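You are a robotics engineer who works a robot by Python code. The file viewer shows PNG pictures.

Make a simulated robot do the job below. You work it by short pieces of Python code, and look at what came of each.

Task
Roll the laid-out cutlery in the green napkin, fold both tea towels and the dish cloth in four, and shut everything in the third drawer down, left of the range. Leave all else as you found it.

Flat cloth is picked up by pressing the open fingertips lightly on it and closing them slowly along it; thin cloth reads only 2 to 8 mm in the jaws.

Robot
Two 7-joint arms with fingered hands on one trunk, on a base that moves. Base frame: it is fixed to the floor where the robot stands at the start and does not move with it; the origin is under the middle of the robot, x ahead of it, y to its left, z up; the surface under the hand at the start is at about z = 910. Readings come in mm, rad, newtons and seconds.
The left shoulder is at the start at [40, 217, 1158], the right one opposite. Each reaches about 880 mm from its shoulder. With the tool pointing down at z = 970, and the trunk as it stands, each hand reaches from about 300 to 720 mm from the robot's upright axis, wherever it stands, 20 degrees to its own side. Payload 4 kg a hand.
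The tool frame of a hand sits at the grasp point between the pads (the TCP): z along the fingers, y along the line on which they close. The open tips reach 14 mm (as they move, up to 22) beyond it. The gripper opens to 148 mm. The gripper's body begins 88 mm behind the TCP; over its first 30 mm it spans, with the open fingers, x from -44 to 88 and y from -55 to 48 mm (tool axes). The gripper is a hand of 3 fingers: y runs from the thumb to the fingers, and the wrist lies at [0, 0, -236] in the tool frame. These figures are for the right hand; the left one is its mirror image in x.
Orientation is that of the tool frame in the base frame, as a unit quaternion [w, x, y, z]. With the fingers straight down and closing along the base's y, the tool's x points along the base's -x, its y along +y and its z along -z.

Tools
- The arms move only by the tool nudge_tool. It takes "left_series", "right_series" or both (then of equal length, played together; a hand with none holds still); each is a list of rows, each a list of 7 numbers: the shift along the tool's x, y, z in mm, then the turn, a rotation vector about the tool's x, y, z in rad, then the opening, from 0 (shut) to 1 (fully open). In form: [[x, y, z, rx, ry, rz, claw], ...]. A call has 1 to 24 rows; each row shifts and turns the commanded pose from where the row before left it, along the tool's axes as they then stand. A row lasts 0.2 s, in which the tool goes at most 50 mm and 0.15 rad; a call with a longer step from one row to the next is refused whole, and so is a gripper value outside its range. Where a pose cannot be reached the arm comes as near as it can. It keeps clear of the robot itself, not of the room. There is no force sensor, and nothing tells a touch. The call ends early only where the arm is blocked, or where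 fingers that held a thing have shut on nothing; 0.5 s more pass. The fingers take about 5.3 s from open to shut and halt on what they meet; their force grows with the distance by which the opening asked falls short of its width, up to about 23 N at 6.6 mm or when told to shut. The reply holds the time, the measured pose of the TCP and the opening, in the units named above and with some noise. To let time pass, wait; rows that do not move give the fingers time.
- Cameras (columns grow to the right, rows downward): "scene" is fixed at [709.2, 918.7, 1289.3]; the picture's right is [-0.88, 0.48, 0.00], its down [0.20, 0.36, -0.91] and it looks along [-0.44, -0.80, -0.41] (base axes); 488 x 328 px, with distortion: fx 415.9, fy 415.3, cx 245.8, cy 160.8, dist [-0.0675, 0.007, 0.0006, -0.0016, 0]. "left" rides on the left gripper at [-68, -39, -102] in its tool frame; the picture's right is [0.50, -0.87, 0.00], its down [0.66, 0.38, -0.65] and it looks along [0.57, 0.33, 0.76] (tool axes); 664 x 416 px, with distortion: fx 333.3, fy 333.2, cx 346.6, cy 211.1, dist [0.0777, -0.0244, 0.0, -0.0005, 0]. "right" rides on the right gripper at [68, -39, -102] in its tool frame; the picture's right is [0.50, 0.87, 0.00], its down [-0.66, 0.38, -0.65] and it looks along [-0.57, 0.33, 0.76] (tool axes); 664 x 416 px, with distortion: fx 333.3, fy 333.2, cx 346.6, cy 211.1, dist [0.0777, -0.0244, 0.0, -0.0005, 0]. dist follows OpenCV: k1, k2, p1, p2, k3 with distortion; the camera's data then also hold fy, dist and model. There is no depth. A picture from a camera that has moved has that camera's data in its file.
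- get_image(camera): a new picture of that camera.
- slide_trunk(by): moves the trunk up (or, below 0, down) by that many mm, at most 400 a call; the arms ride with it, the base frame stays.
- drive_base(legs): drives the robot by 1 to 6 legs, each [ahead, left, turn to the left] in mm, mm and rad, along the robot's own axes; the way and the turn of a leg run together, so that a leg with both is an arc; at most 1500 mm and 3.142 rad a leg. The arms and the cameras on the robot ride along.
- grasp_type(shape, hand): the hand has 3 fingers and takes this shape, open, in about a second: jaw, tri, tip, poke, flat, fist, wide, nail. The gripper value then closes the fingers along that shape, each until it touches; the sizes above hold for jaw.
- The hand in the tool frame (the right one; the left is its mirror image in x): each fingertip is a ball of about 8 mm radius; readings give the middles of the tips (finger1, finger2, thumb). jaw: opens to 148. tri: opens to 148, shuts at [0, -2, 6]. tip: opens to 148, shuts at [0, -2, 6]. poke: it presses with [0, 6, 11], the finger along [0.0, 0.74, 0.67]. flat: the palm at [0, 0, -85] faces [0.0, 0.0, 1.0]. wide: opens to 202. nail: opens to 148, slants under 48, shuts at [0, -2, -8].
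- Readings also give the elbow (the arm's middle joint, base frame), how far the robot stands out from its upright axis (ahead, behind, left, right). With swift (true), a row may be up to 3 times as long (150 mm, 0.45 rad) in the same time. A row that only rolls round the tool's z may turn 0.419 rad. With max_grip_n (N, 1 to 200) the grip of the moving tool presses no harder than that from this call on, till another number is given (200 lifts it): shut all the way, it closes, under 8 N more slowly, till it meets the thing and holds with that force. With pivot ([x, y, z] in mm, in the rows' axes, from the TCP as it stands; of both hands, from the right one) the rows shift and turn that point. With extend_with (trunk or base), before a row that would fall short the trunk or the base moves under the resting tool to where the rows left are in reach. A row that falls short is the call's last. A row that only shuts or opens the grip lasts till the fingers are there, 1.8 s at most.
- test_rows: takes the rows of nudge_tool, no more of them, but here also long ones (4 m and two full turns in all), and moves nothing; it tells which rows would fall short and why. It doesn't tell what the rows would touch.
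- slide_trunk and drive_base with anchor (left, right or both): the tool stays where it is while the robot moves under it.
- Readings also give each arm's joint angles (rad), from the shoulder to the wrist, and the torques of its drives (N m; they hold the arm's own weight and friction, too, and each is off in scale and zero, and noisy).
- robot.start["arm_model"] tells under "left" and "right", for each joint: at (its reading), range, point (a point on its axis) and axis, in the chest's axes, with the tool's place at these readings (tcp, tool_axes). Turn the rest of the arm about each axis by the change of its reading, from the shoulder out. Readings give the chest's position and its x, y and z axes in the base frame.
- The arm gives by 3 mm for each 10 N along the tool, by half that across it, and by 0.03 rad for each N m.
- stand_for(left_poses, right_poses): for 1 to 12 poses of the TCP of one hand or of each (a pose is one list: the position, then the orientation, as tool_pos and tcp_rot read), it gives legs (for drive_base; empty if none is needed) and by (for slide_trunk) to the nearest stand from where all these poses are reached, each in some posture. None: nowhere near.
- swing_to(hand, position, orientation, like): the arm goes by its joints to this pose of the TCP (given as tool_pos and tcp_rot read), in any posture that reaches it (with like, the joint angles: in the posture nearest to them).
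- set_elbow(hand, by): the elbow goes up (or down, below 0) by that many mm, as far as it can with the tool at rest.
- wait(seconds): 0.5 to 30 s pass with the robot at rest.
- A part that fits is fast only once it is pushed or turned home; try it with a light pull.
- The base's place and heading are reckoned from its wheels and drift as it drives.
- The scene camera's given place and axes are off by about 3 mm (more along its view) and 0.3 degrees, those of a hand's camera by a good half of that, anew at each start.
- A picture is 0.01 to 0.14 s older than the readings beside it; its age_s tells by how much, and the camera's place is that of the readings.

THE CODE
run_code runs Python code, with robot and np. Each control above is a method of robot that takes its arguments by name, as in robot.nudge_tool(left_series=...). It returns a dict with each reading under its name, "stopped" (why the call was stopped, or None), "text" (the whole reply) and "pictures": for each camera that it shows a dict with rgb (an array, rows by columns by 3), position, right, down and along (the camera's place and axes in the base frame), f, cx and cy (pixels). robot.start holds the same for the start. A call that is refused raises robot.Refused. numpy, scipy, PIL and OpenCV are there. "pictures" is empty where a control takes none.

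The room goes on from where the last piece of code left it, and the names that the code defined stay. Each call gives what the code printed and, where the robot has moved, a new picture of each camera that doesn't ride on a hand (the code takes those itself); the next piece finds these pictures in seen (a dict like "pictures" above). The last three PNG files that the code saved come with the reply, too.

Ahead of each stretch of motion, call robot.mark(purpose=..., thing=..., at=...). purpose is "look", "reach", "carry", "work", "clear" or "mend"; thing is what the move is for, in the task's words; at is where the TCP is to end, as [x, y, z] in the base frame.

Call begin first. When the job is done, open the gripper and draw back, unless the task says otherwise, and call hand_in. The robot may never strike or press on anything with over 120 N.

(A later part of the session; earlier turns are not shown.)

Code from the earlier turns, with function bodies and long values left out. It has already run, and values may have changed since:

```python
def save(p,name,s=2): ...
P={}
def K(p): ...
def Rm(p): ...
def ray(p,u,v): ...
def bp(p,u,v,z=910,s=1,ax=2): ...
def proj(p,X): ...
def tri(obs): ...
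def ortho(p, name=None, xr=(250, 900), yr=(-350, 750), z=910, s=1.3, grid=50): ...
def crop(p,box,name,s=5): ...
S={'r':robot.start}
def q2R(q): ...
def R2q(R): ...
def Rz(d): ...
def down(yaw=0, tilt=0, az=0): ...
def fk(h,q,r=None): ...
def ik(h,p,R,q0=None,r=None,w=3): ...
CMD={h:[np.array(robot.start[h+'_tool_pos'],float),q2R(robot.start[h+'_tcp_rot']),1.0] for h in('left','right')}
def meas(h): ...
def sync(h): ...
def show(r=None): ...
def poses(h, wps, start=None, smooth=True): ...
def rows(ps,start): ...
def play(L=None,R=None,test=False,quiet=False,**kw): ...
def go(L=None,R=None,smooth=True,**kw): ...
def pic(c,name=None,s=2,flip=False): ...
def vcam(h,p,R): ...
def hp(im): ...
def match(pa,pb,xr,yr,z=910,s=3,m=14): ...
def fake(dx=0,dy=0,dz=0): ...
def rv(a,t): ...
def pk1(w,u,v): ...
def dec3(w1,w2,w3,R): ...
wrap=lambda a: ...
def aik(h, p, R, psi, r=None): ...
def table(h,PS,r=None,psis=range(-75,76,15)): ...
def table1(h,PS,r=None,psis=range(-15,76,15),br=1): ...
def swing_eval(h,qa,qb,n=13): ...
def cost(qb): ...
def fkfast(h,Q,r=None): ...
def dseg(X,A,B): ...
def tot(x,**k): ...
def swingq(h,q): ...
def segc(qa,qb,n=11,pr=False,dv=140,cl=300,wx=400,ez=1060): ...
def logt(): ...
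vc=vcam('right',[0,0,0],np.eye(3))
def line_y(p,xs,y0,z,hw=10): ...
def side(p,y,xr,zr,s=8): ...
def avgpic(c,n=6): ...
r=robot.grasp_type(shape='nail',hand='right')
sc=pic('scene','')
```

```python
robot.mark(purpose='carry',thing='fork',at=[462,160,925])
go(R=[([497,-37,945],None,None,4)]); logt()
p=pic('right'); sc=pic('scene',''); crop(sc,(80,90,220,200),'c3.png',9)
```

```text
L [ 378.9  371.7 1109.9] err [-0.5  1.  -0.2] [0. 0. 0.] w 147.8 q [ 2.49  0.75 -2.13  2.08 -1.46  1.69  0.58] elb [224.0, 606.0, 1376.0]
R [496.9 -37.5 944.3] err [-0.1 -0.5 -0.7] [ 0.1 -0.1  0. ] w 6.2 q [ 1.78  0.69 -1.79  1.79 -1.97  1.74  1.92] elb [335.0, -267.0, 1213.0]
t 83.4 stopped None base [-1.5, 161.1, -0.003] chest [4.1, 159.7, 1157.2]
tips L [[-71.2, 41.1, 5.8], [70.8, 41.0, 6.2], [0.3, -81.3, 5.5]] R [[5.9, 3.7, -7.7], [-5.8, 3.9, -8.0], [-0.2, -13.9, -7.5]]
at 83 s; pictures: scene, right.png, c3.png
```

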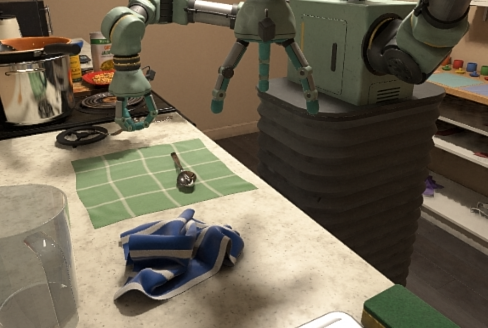

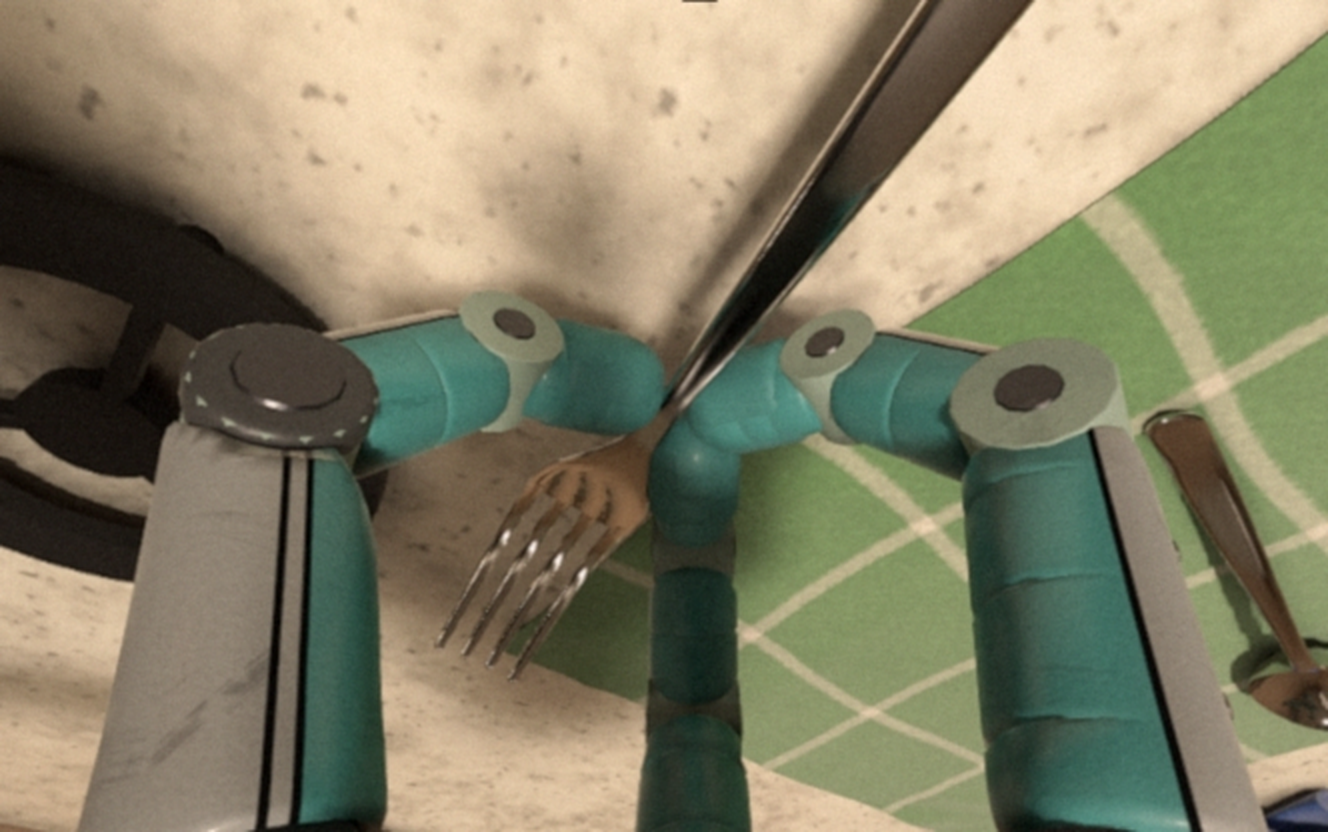

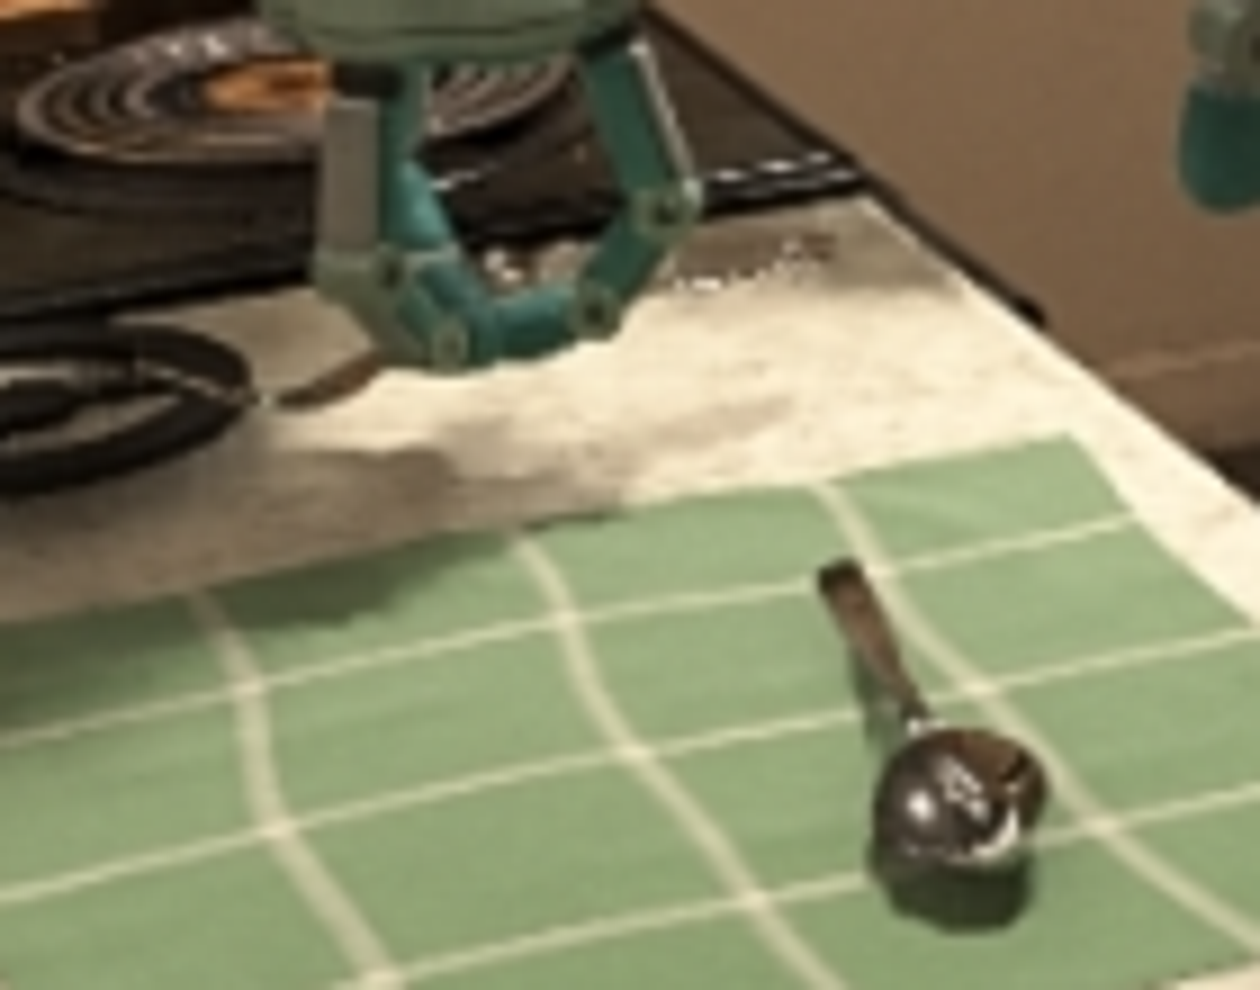

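```python
print(bp(vc,672,405,-9,2),bp(vc,592,500,-2,2),bp(vc,478,662,-16,2),bp(vc,975,0,-10,2))
robot.mark(purpose='carry',thing='fork',at=[433,170,924])
go(R=[([470,50,965],down(45),None,6),([434,168,950],down(90),None,7),([433,170,926],None,None,3)]); logt()
p=pic('right'); sc=pic('scene',''); crop(sc,(120,110,260,220),'c3.png',9); ortho(pic('left',''),'o1.png',xr=(320,600),yr=(-20,360),s=3,grid=20,z=925)
```

```text
[ 0.16 -4.32 -9.  ] [-37.35  -3.91  -2.  ] [-88.38  -8.7  -16.  ] [ 71.15  -3.4  -10.  ]
L [ 379.   372.7 1109.6] err [-0.4  2.  -0.5] [0. 0. 0.] w 147.8 q [ 2.49  0.75 -2.13  2.08 -1.46  1.69  0.58] elb [224.0, 606.0, 1376.0]
R [433.  170.8 925.6] err [ 0.   0.8 -0.4] [0. 0. 0.] w 6.2 q [ 1.76  0.21 -1.79  1.81 -1.92  1.61  1.09] elb [398.0, -103.0, 1220.0]
t 87.1 stopped None base [-1.5, 161.1, -0.003] chest [4.3, 160.9, 1157.2]
tips L [[-71.2, 41.1, 5.8], [70.8, 41.0, 6.2], [0.3, -81.3, 5.5]] R [[5.9, 3.7, -7.7], [-5.8, 3.9, -8.0], [-0.2, -13.9, -7.5]]
at 87 s; pictures: scene, right.png, c3.png, o1.png
```

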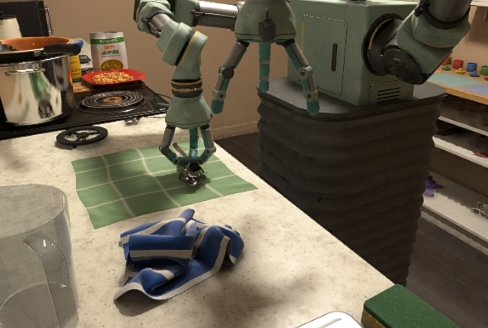

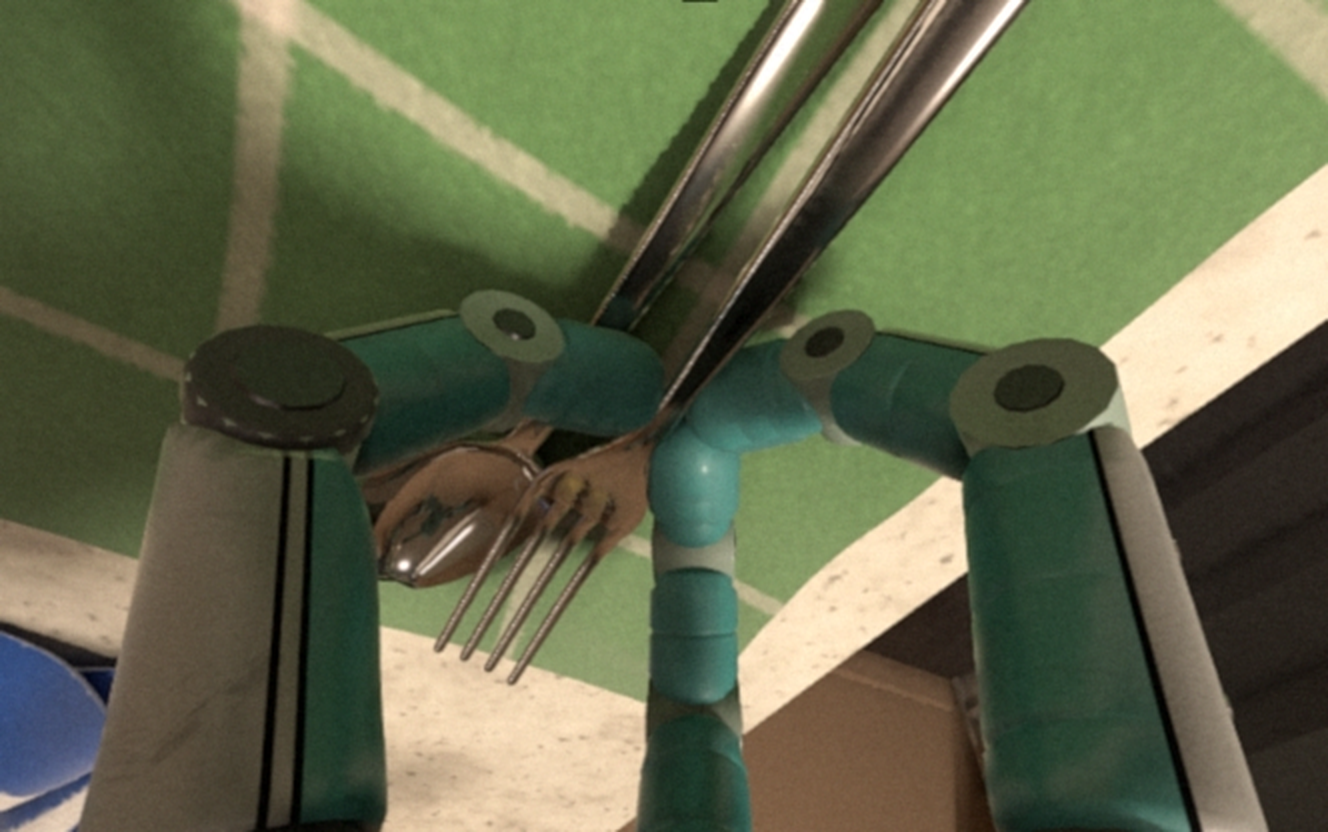

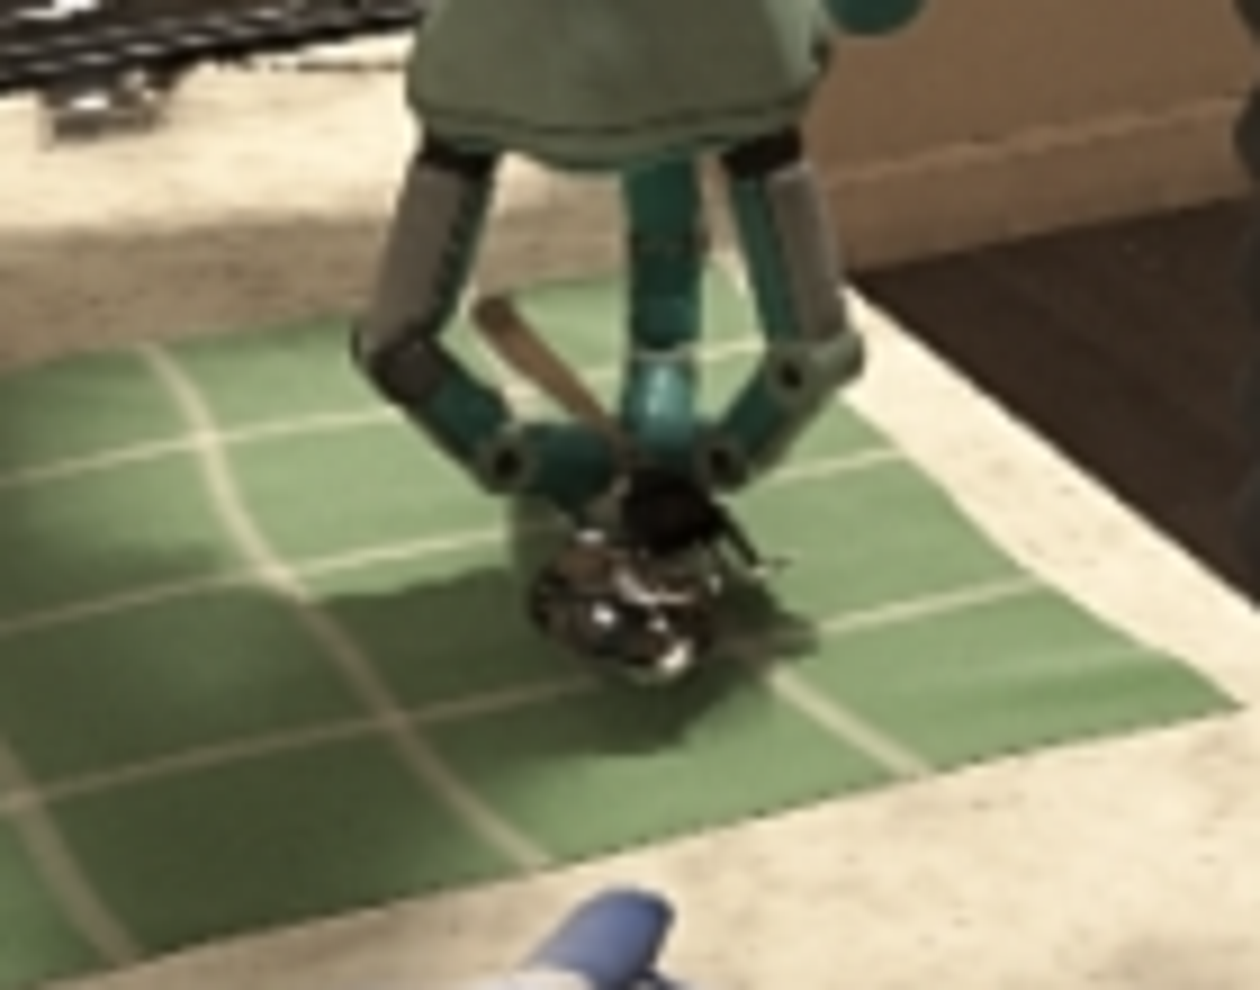

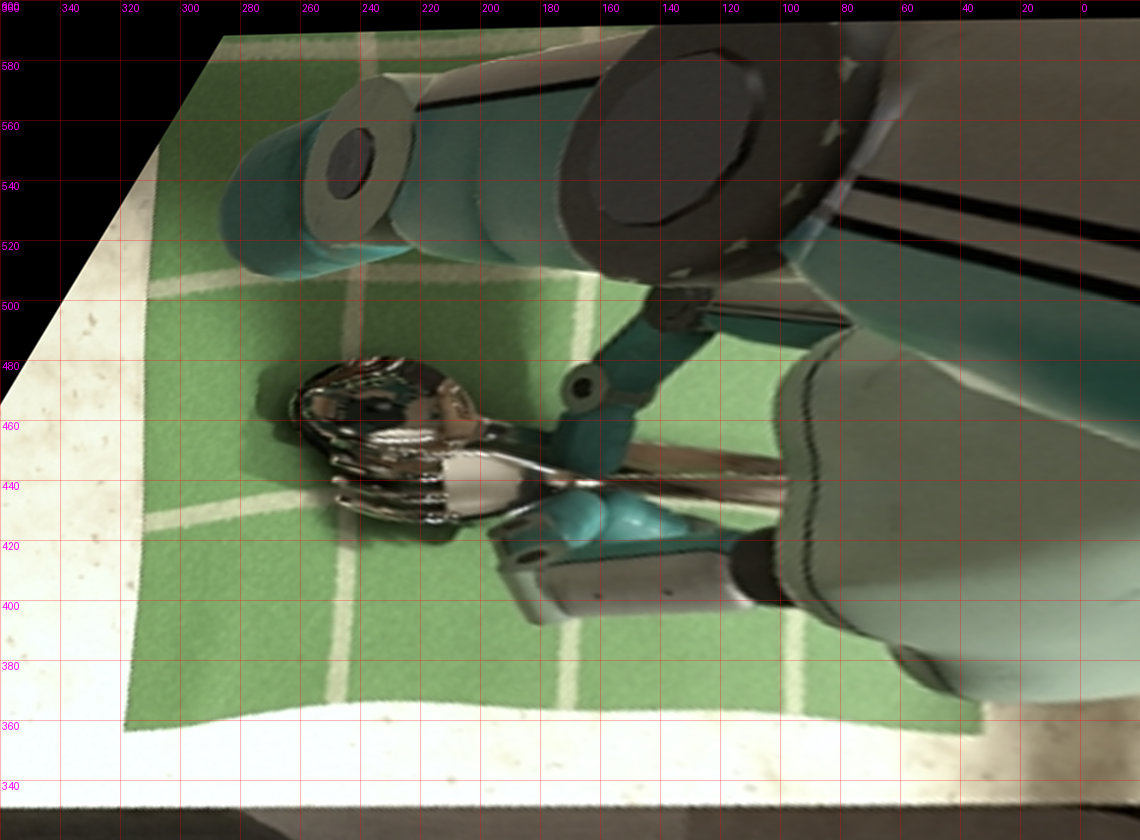

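```python
robot.mark(purpose='carry',thing='fork',at=[453,178,931])
go(R=[([443,174,934],down(86),None,1),([453,178,931],down(82),None,2),(None,None,.16,1)],quiet=True)
p=pic('right','r1.png')
robot.mark(purpose='reach',thing='teaspoon',at=[440,-179,913])
go(R=[([453,176,960],None,.16,2),([445,-30,990],down(40),.16,6),([440,-179,945],down(1),.16,6)]); logt()
p=pic('right'); ortho(pic('left',''),'o1.png',xr=(320,600),yr=(-20,360),s=3,grid=20,z=925);ortho(P['right'],'o2.png',xr=(340,540),yr=(-260,-100),s=5,grid=10,z=922)
```

```text
L [ 379.   371.1 1109.9] err [-0.4  0.4 -0.2] [0. 0. 0.] w 147.8 q [ 2.49  0.75 -2.13  2.08 -1.46  1.69  0.58] elb [225.0, 606.0, 1376.0]
R [ 440.2 -178.7  944.4] err [ 0.2  0.3 -0.6] [ 0.2 -0.2  0.3] w 23.5 q [ 1.85  1.09 -1.86  1.96 -2.03  1.78  1.84] elb [229.0, -367.0, 1203.0]
t 93.6 stopped None base [-1.5, 161.1, -0.003] chest [3.7, 159.1, 1157.5]
tips L [[-71.2, 41.1, 5.8], [70.8, 41.0, 6.2], [0.3, -81.3, 5.5]] R [[18.6, 10.2, -8.3], [-17.0, 10.1, -7.5], [0.6, -19.8, -8.5]]
at 94 s; pictures: scene, right.png, o1.png, o2.png
```

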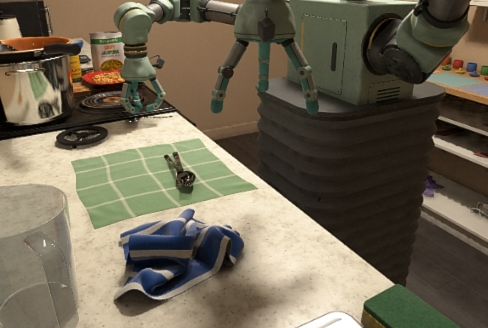

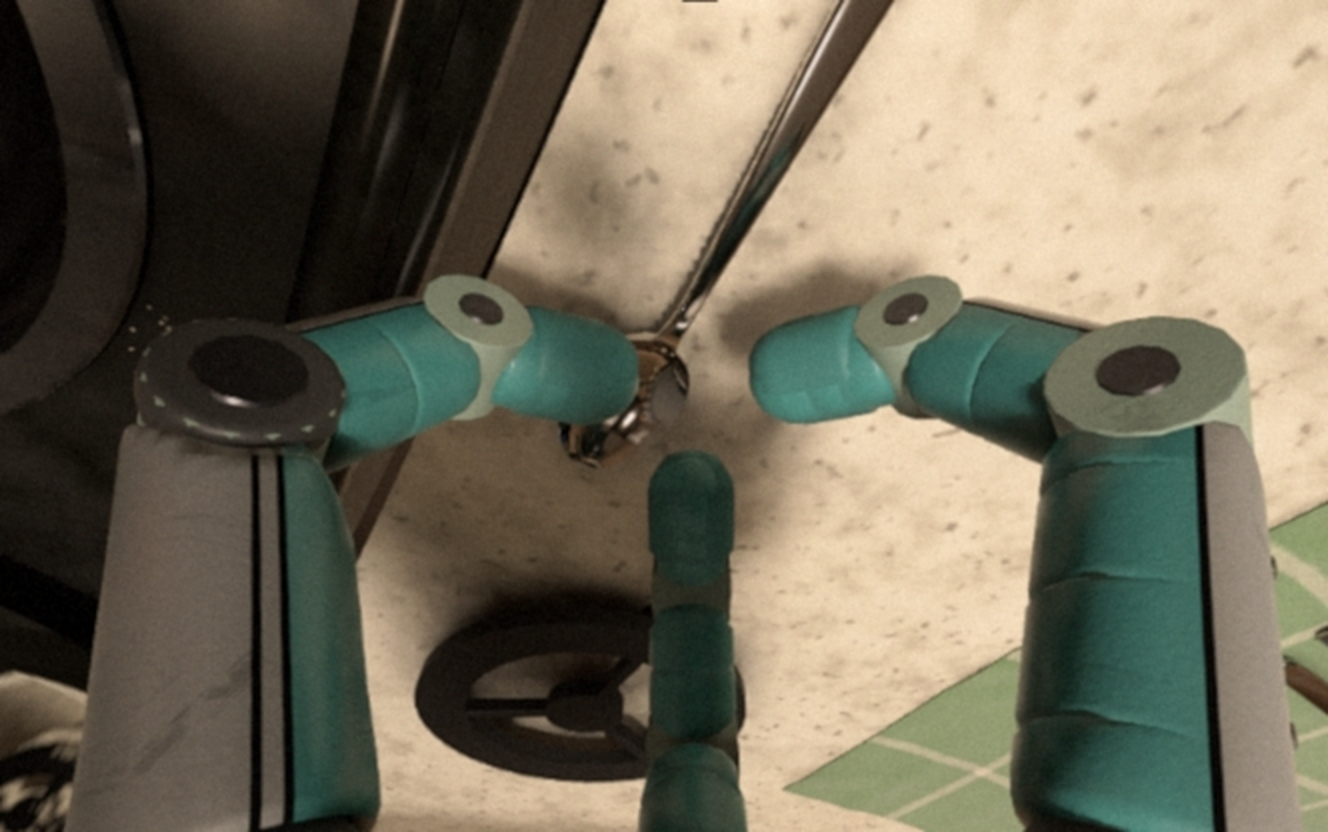

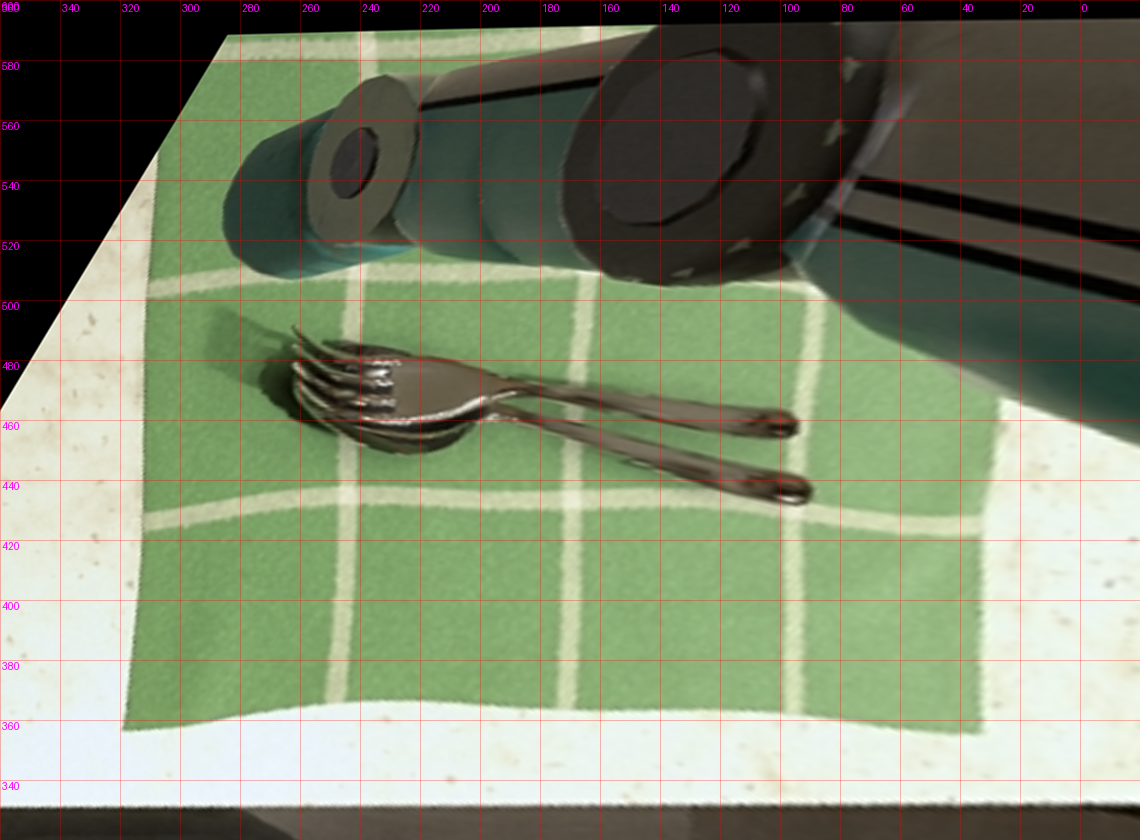

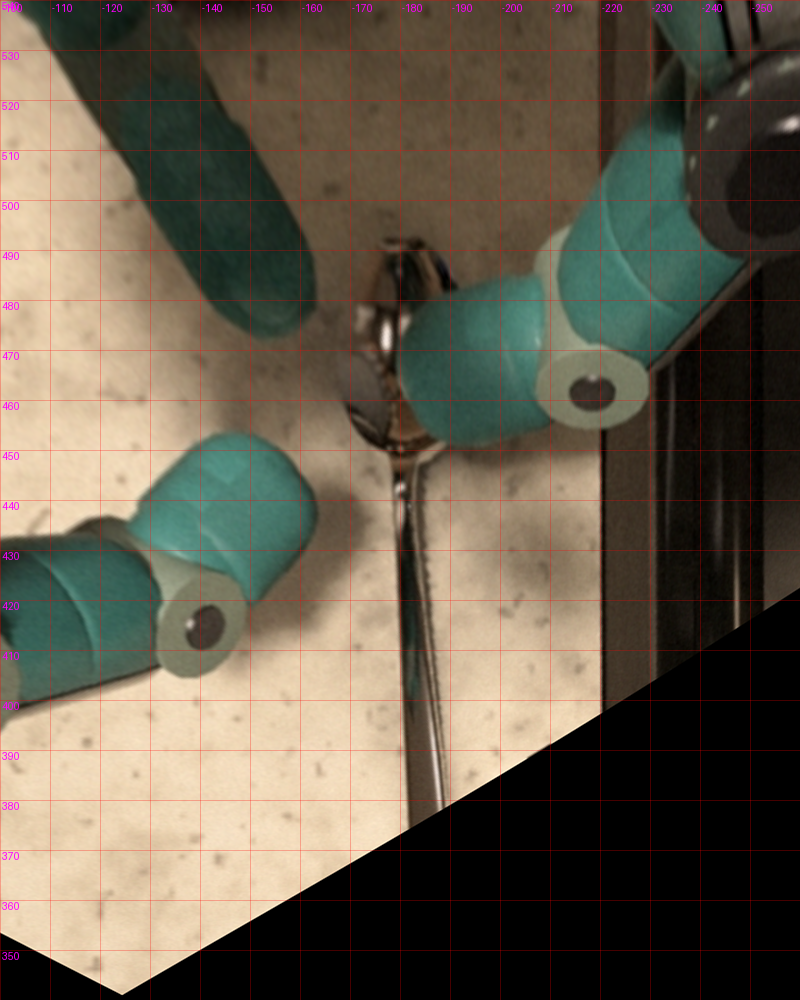

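```python
robot.mark(purpose='reach',thing='teaspoon',at=[429,-184,912])
go(R=[([429,-184,932],down(62),.135,8),([429,-184,912.3],None,None,3),(None,None,0,1)],max_grip_n=5); logt()
p=pic('right','r1.png')
robot.mark(purpose='carry',thing='teaspoon',at=[450,150,935])
go(R=[([429,-182,945],None,None,4)]); logt()
p=pic('right'); sc=pic('scene',''); crop(sc,(80,90,220,200),'c3.png',9)
```

```text
L [ 379.  371. 1110.] err [-0.4  0.3 -0.1] [0. 0. 0.] w 147.8 q [ 2.49  0.75 -2.13  2.08 -1.46  1.69  0.58] elb [225.0, 606.0, 1375.0]
R [ 428.7 -183.6  911.7] err [-0.3  0.4 -0.6] [ 0.2  0.1 -0.2] w 6.2 q [ 1.87  1.1  -1.99  2.   -2.    1.64  0.85] elb [224.0, -371.0, 1201.0]
t 97.6 stopped None base [-1.5, 161.1, -0.003] chest [3.6, 159.0, 1157.3]
tips L [[-71.2, 41.1, 5.8], [70.8, 41.0, 6.2], [0.3, -81.3, 5.5]] R [[6.6, 3.6, -9.7], [-6.4, 3.9, -10.3], [0.2, -8.5, -10.4]]
STOP time: 98.6
left_tool_pos: [378.9, 371.0, 1110.0]
left_tcp_rot: [-0.001, 0.707, -0.707, -0.001]
left_grip_width: 147.8
left_shape: jaw
left_fingertips: [[-71.2, 41.1, 5.8], [70.8, 41.0, 6.2], [0.3, -81.3, 5.5]]
left_joint angles: [2.491, 0.747, -2.126, 2.079, -1.461, 1.689, 0.579]
left_joint torques: [13.56, -3.47, 6.98, -3.17, -0.14, 0.08, 0.07]
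left_elbow: [225.0, 606.0, 1375.0]
right_tool_pos: [429.0, -183.5, 917.9]
right_tcp_rot: [0.001, -0.514, 0.858, 0.002]
right_grip_width: 0.0
right_shape: nail
right_fingertips: [[6.4, 3.4, -7.6], [-7.0, 4.0, -7.4], [0.0, -7.2, -7.2]]
right_joint angles: [1.88, 1.105, -1.986, 1.995, -2.0, 1.66, 0.846]
right_joint torques: [12.16, -2.15, 6.91, -0.55, -0.13, 0.08, -0.07]
right_elbow: [223.0, -371.0, 1204.0]
right joints allow a turn about the tool's z of: [2.269, -3.84]
trunk travel left (down, up): [-329.0, 177.0]
robot x, y, heading: [-1.5, 161.1, -0.003]
stands out: [490.0, 280.0, 520.0, 610.0]
chest position: [3.6, 159.0, 1157.3]
chest axes: [[1.0, 0.0005, -0.0037], [-0.0005, 1.0, 0.0005], [0.0037, -0.0005, 1.0]]
stopped in row 1 (right hand): the held thing left the tool; the commanded pose is now the measured one
L [ 378.9  371.  1110. ] err [-0.5  0.3 -0.1] [0. 0. 0.] w 147.8 q [ 2.49  0.75 -2.13  2.08 -1.46  1.69  0.58] elb [225.0, 606.0, 1375.0]
R [ 429.  -183.5  917.9] err [  0.   -1.5 -27.1] [ 0.3  0.  -0.2] w 0.0 q [ 1.88  1.1  -1.99  2.   -2.    1.66  0.85] elb [223.0, -371.0, 1204.0]
t 98.6 stopped stopped in row 1 (right hand): the held thing left the tool; the commanded pose is now the measured one base [-1.5, 161.1, -0.003] chest [3.6, 159.0, 1157.3]
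tips L [[-71.2, 41.1, 5.8], [70.8, 41.0, 6.2], [0.3, -81.3, 5.5]] R [[6.4, 3.4, -7.6], [-7.0, 4.0, -7.4], [0.0, -7.2, -7.2]]
at 99 s; pictures: scene, r1.png, right.png, c3.png
```

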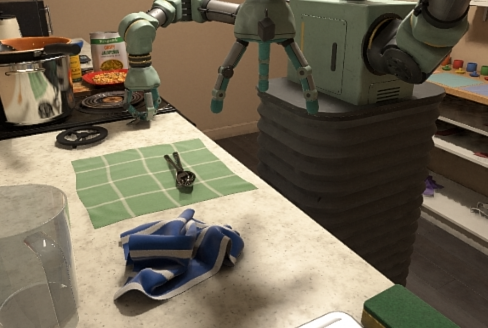

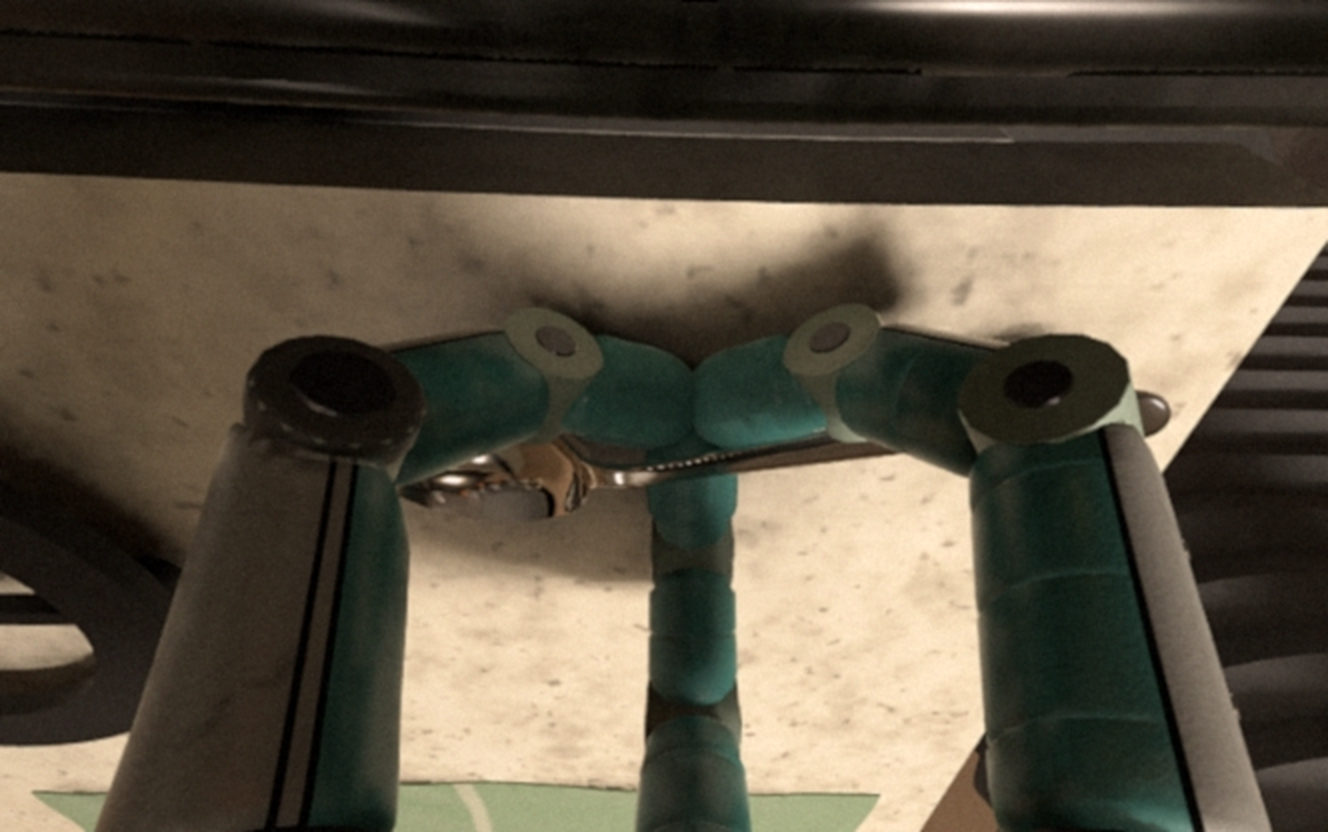

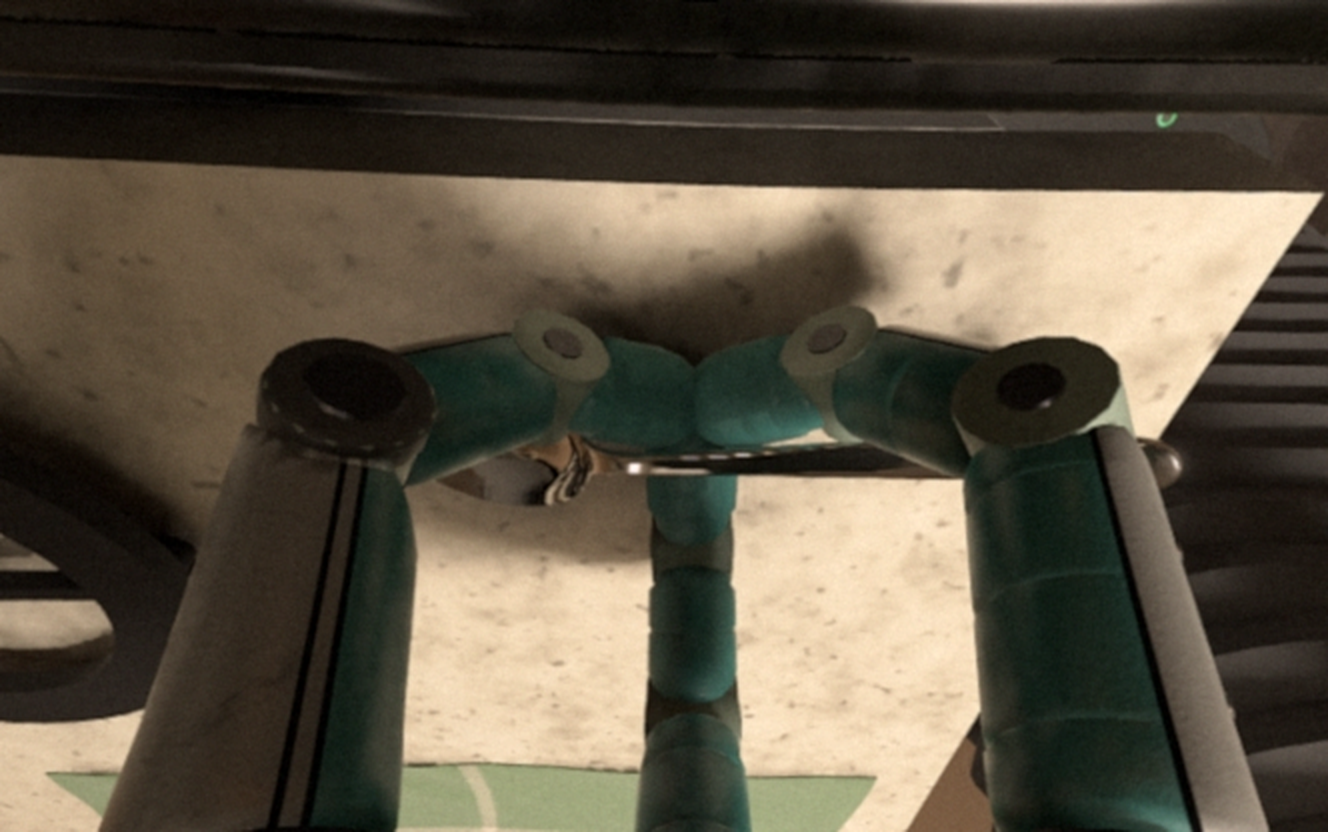

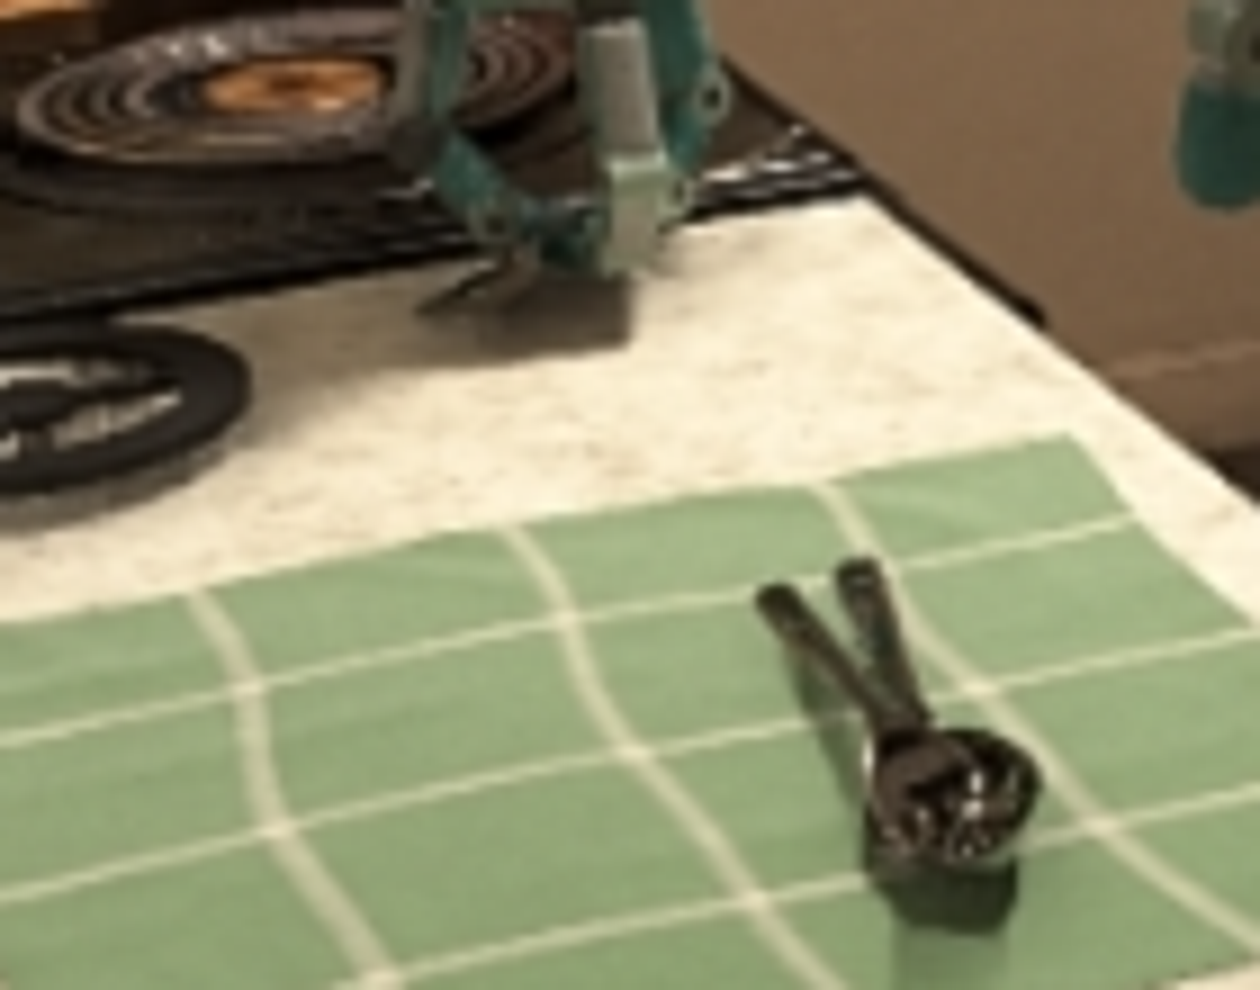

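```python
sync('right'); CMD['right'][1]=down(62)
robot.mark(purpose='mend',thing='teaspoon',at=[468,-181,927])
go(R=[([429,-183.5,914],None,0,1),(None,None,.16,1),([445,-178,962],None,.2,3)],quiet=True)
r=robot.grasp_type(shape='jaw',hand='right'); S['r']=r; CMD['right'][2]=1.0
go(R=[([466,-181,950],down(62,8,90),.33,18)]); logt()
p=pic('right'); ortho(P['right'],'o2.png',xr=(340,540),yr=(-260,-100),s=5,grid=10,z=922); sc=pic('scene',''); crop(sc,(80,90,220,200),'c3.png',9)
```

```text
L [ 378.9  370.9 1110. ] err [-0.5  0.2 -0.1] [0. 0. 0.] w 147.8 q [ 2.49  0.75 -2.13  2.08 -1.46  1.69  0.58] elb [225.0, 606.0, 1375.0]
R [ 465.7 -180.8  949.5] err [-0.3  0.2 -0.5] [ 0.3  0.2 -0.1] w 46.1 q [ 1.87  1.09 -1.9   1.8  -1.84  1.66  0.66] elb [229.0, -367.0, 1207.0]
t 105.9 stopped None base [-1.5, 161.1, -0.003] chest [3.7, 158.9, 1157.3]
tips L [[-71.2, 41.1, 5.8], [70.8, 41.0, 6.2], [0.3, -81.3, 5.5]] R [[26.0, 15.3, 5.6], [-25.8, 14.8, 5.1], [0.2, -30.6, 6.4]]
at 106 s; pictures: scene, right.png, o2.png, c3.png
```

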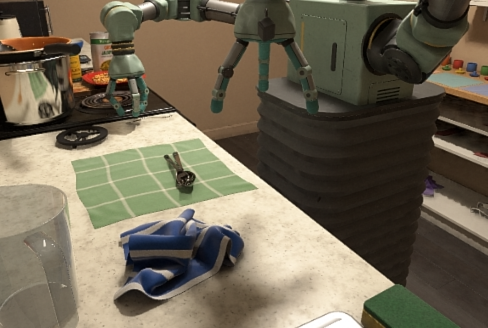

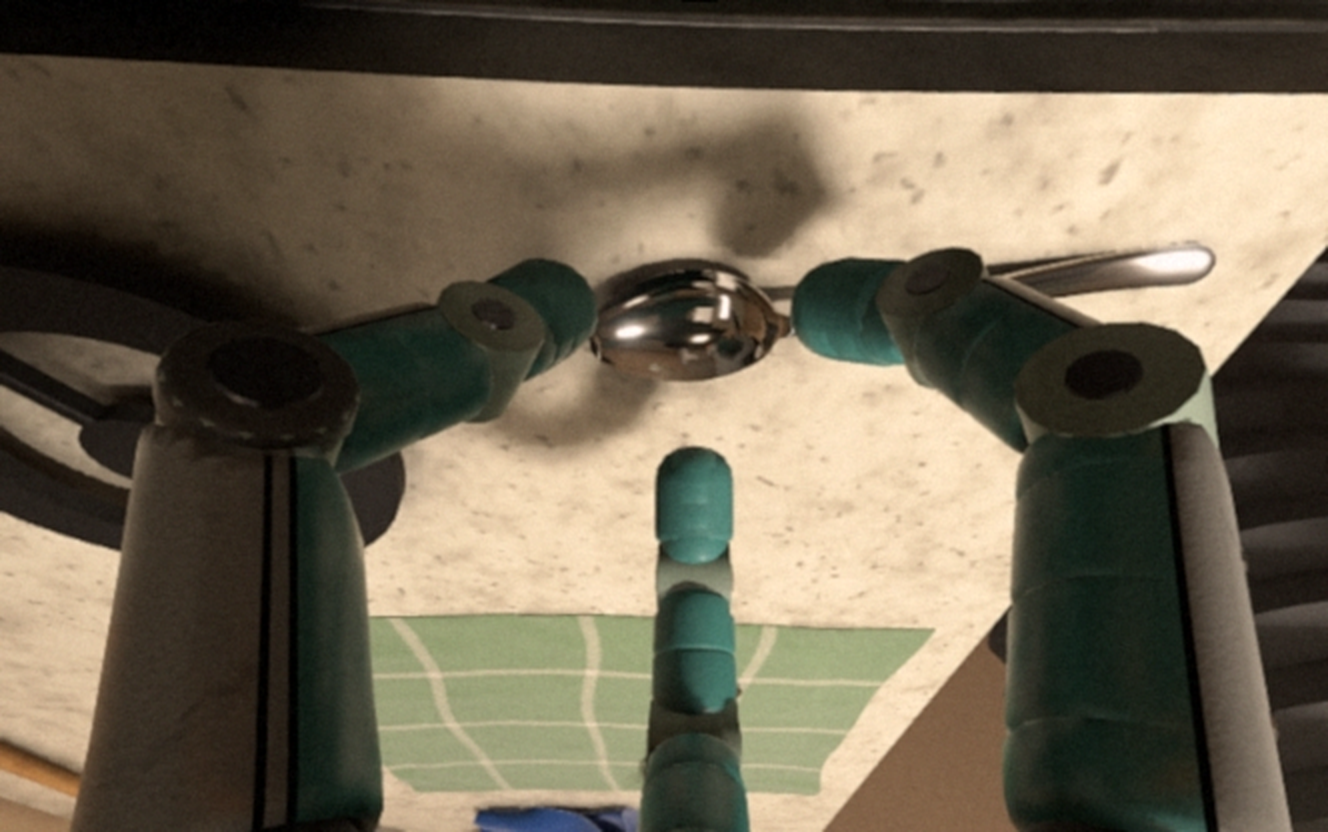

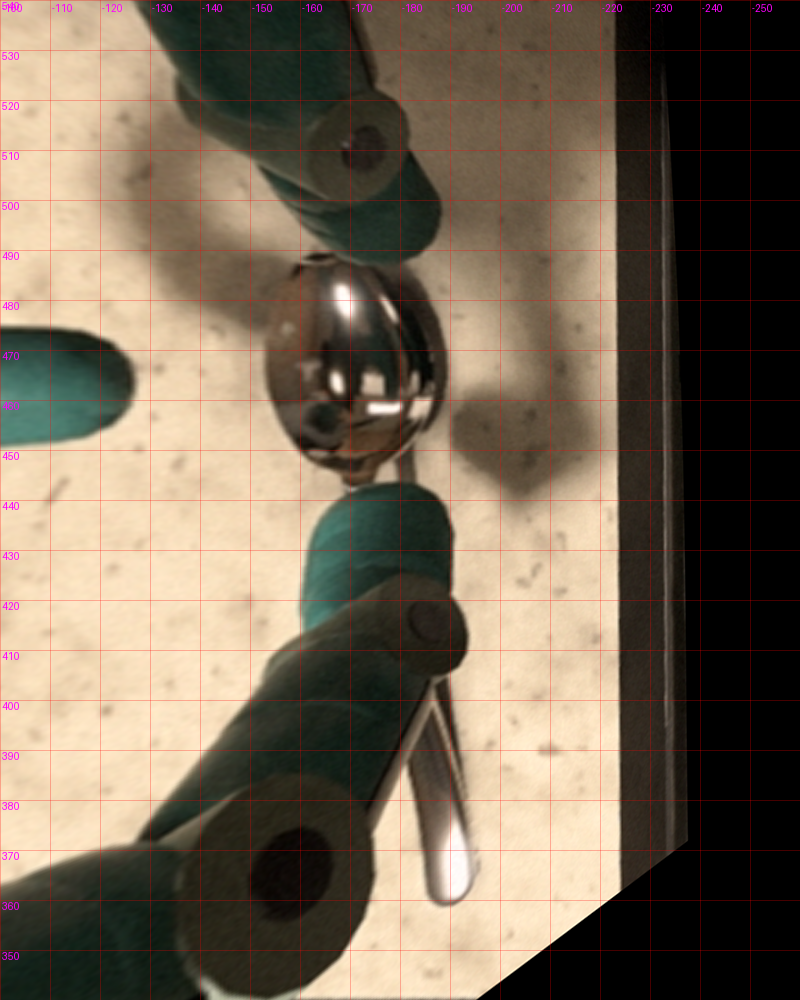

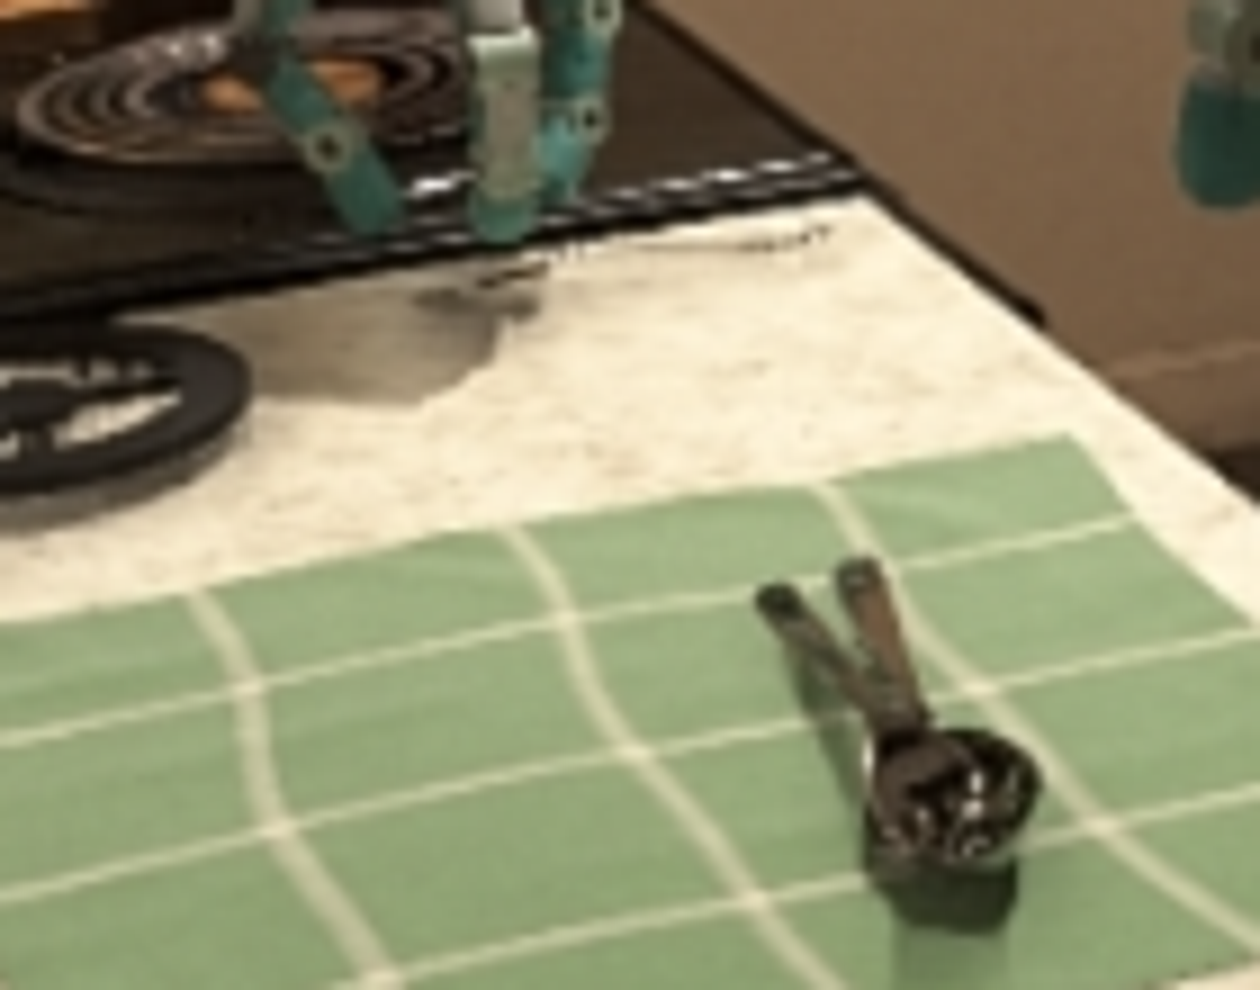

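```python
robot.mark(purpose='reach',thing='teaspoon',at=[467,-171,928])
go(R=[([467,-172,928.5],down(70,7,100),.31,3),(None,None,0,1)],max_grip_n=7); logt()
p=pic('right')
```

```text
L [ 379.  371. 1110.] err [-0.4  0.3 -0.1] [0. 0. 0.] w 147.8 q [ 2.49  0.75 -2.13  2.08 -1.46  1.69  0.58] elb [225.0, 606.0, 1375.0]
R [ 466.5 -171.9  928.1] err [-0.5  0.1 -0.4] [ 0.4  0.1 -0.3] w 13.2 q [ 1.83  1.05 -1.92  1.8  -1.85  1.62  0.57] elb [240.0, -360.0, 1201.0]
t 109.1 stopped None base [-1.5, 161.1, -0.003] chest [3.8, 159.0, 1157.3]
tips L [[-71.2, 41.1, 5.8], [70.8, 41.0, 6.2], [0.3, -81.3, 5.5]] R [[7.0, 3.8, 1.7], [-9.9, 6.5, 3.0], [-0.2, -7.8, 4.5]]
at 109 s; pictures: scene, right.png
```

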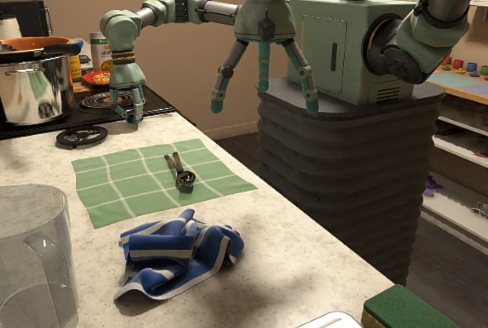

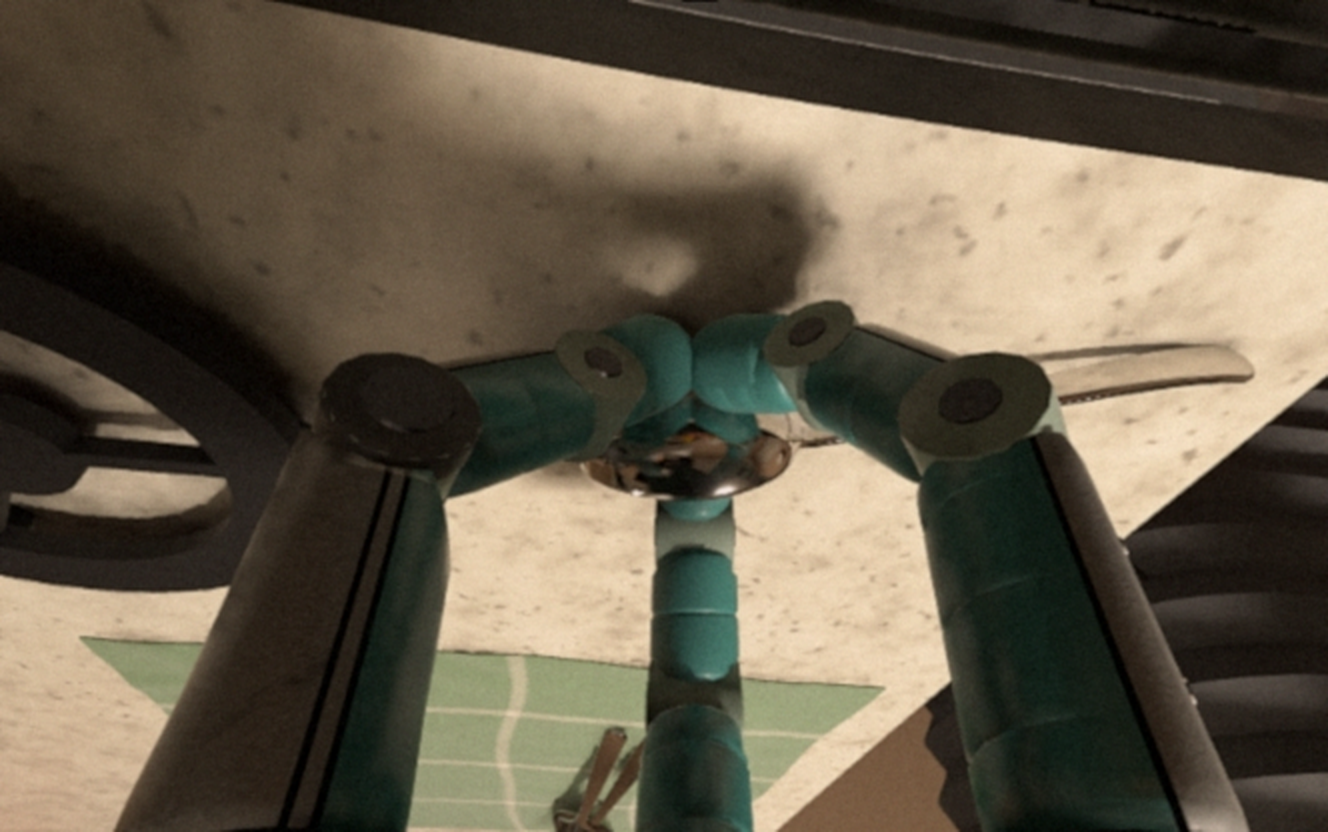

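```python
robot.mark(purpose='carry',thing='teaspoon',at=[450,175,940])
go(R=[([460,-168,965],None,None,4)],max_grip_n=8); logt()
p=pic('right'); sc=pic('scene',''); crop(sc,(80,80,220,190),'c3.png',9)
```

```text
L [ 378.9  371.  1110. ] err [-0.5  0.3 -0.1] [0. 0. 0.] w 147.8 q [ 2.49  0.75 -2.13  2.08 -1.46  1.69  0.58] elb [225.0, 606.0, 1375.0]
R [ 459.7 -168.2  964.4] err [-0.3 -0.2 -0.6] [ 0.5  0.1 -0.3] w 9.6 q [ 1.91  1.06 -1.9   1.83 -1.84  1.72  0.55] elb [235.0, -362.0, 1216.0]
t 110.4 stopped None base [-1.5, 161.1, -0.003] chest [3.6, 159.0, 1157.3]
tips L [[-71.2, 41.1, 5.8], [70.8, 41.0, 6.2], [0.3, -81.3, 5.5]] R [[7.0, 3.2, 3.2], [-10.3, 5.7, 4.0], [0.8, -7.2, 4.6]]
at 110 s; pictures: scene, right.png, c3.png
```

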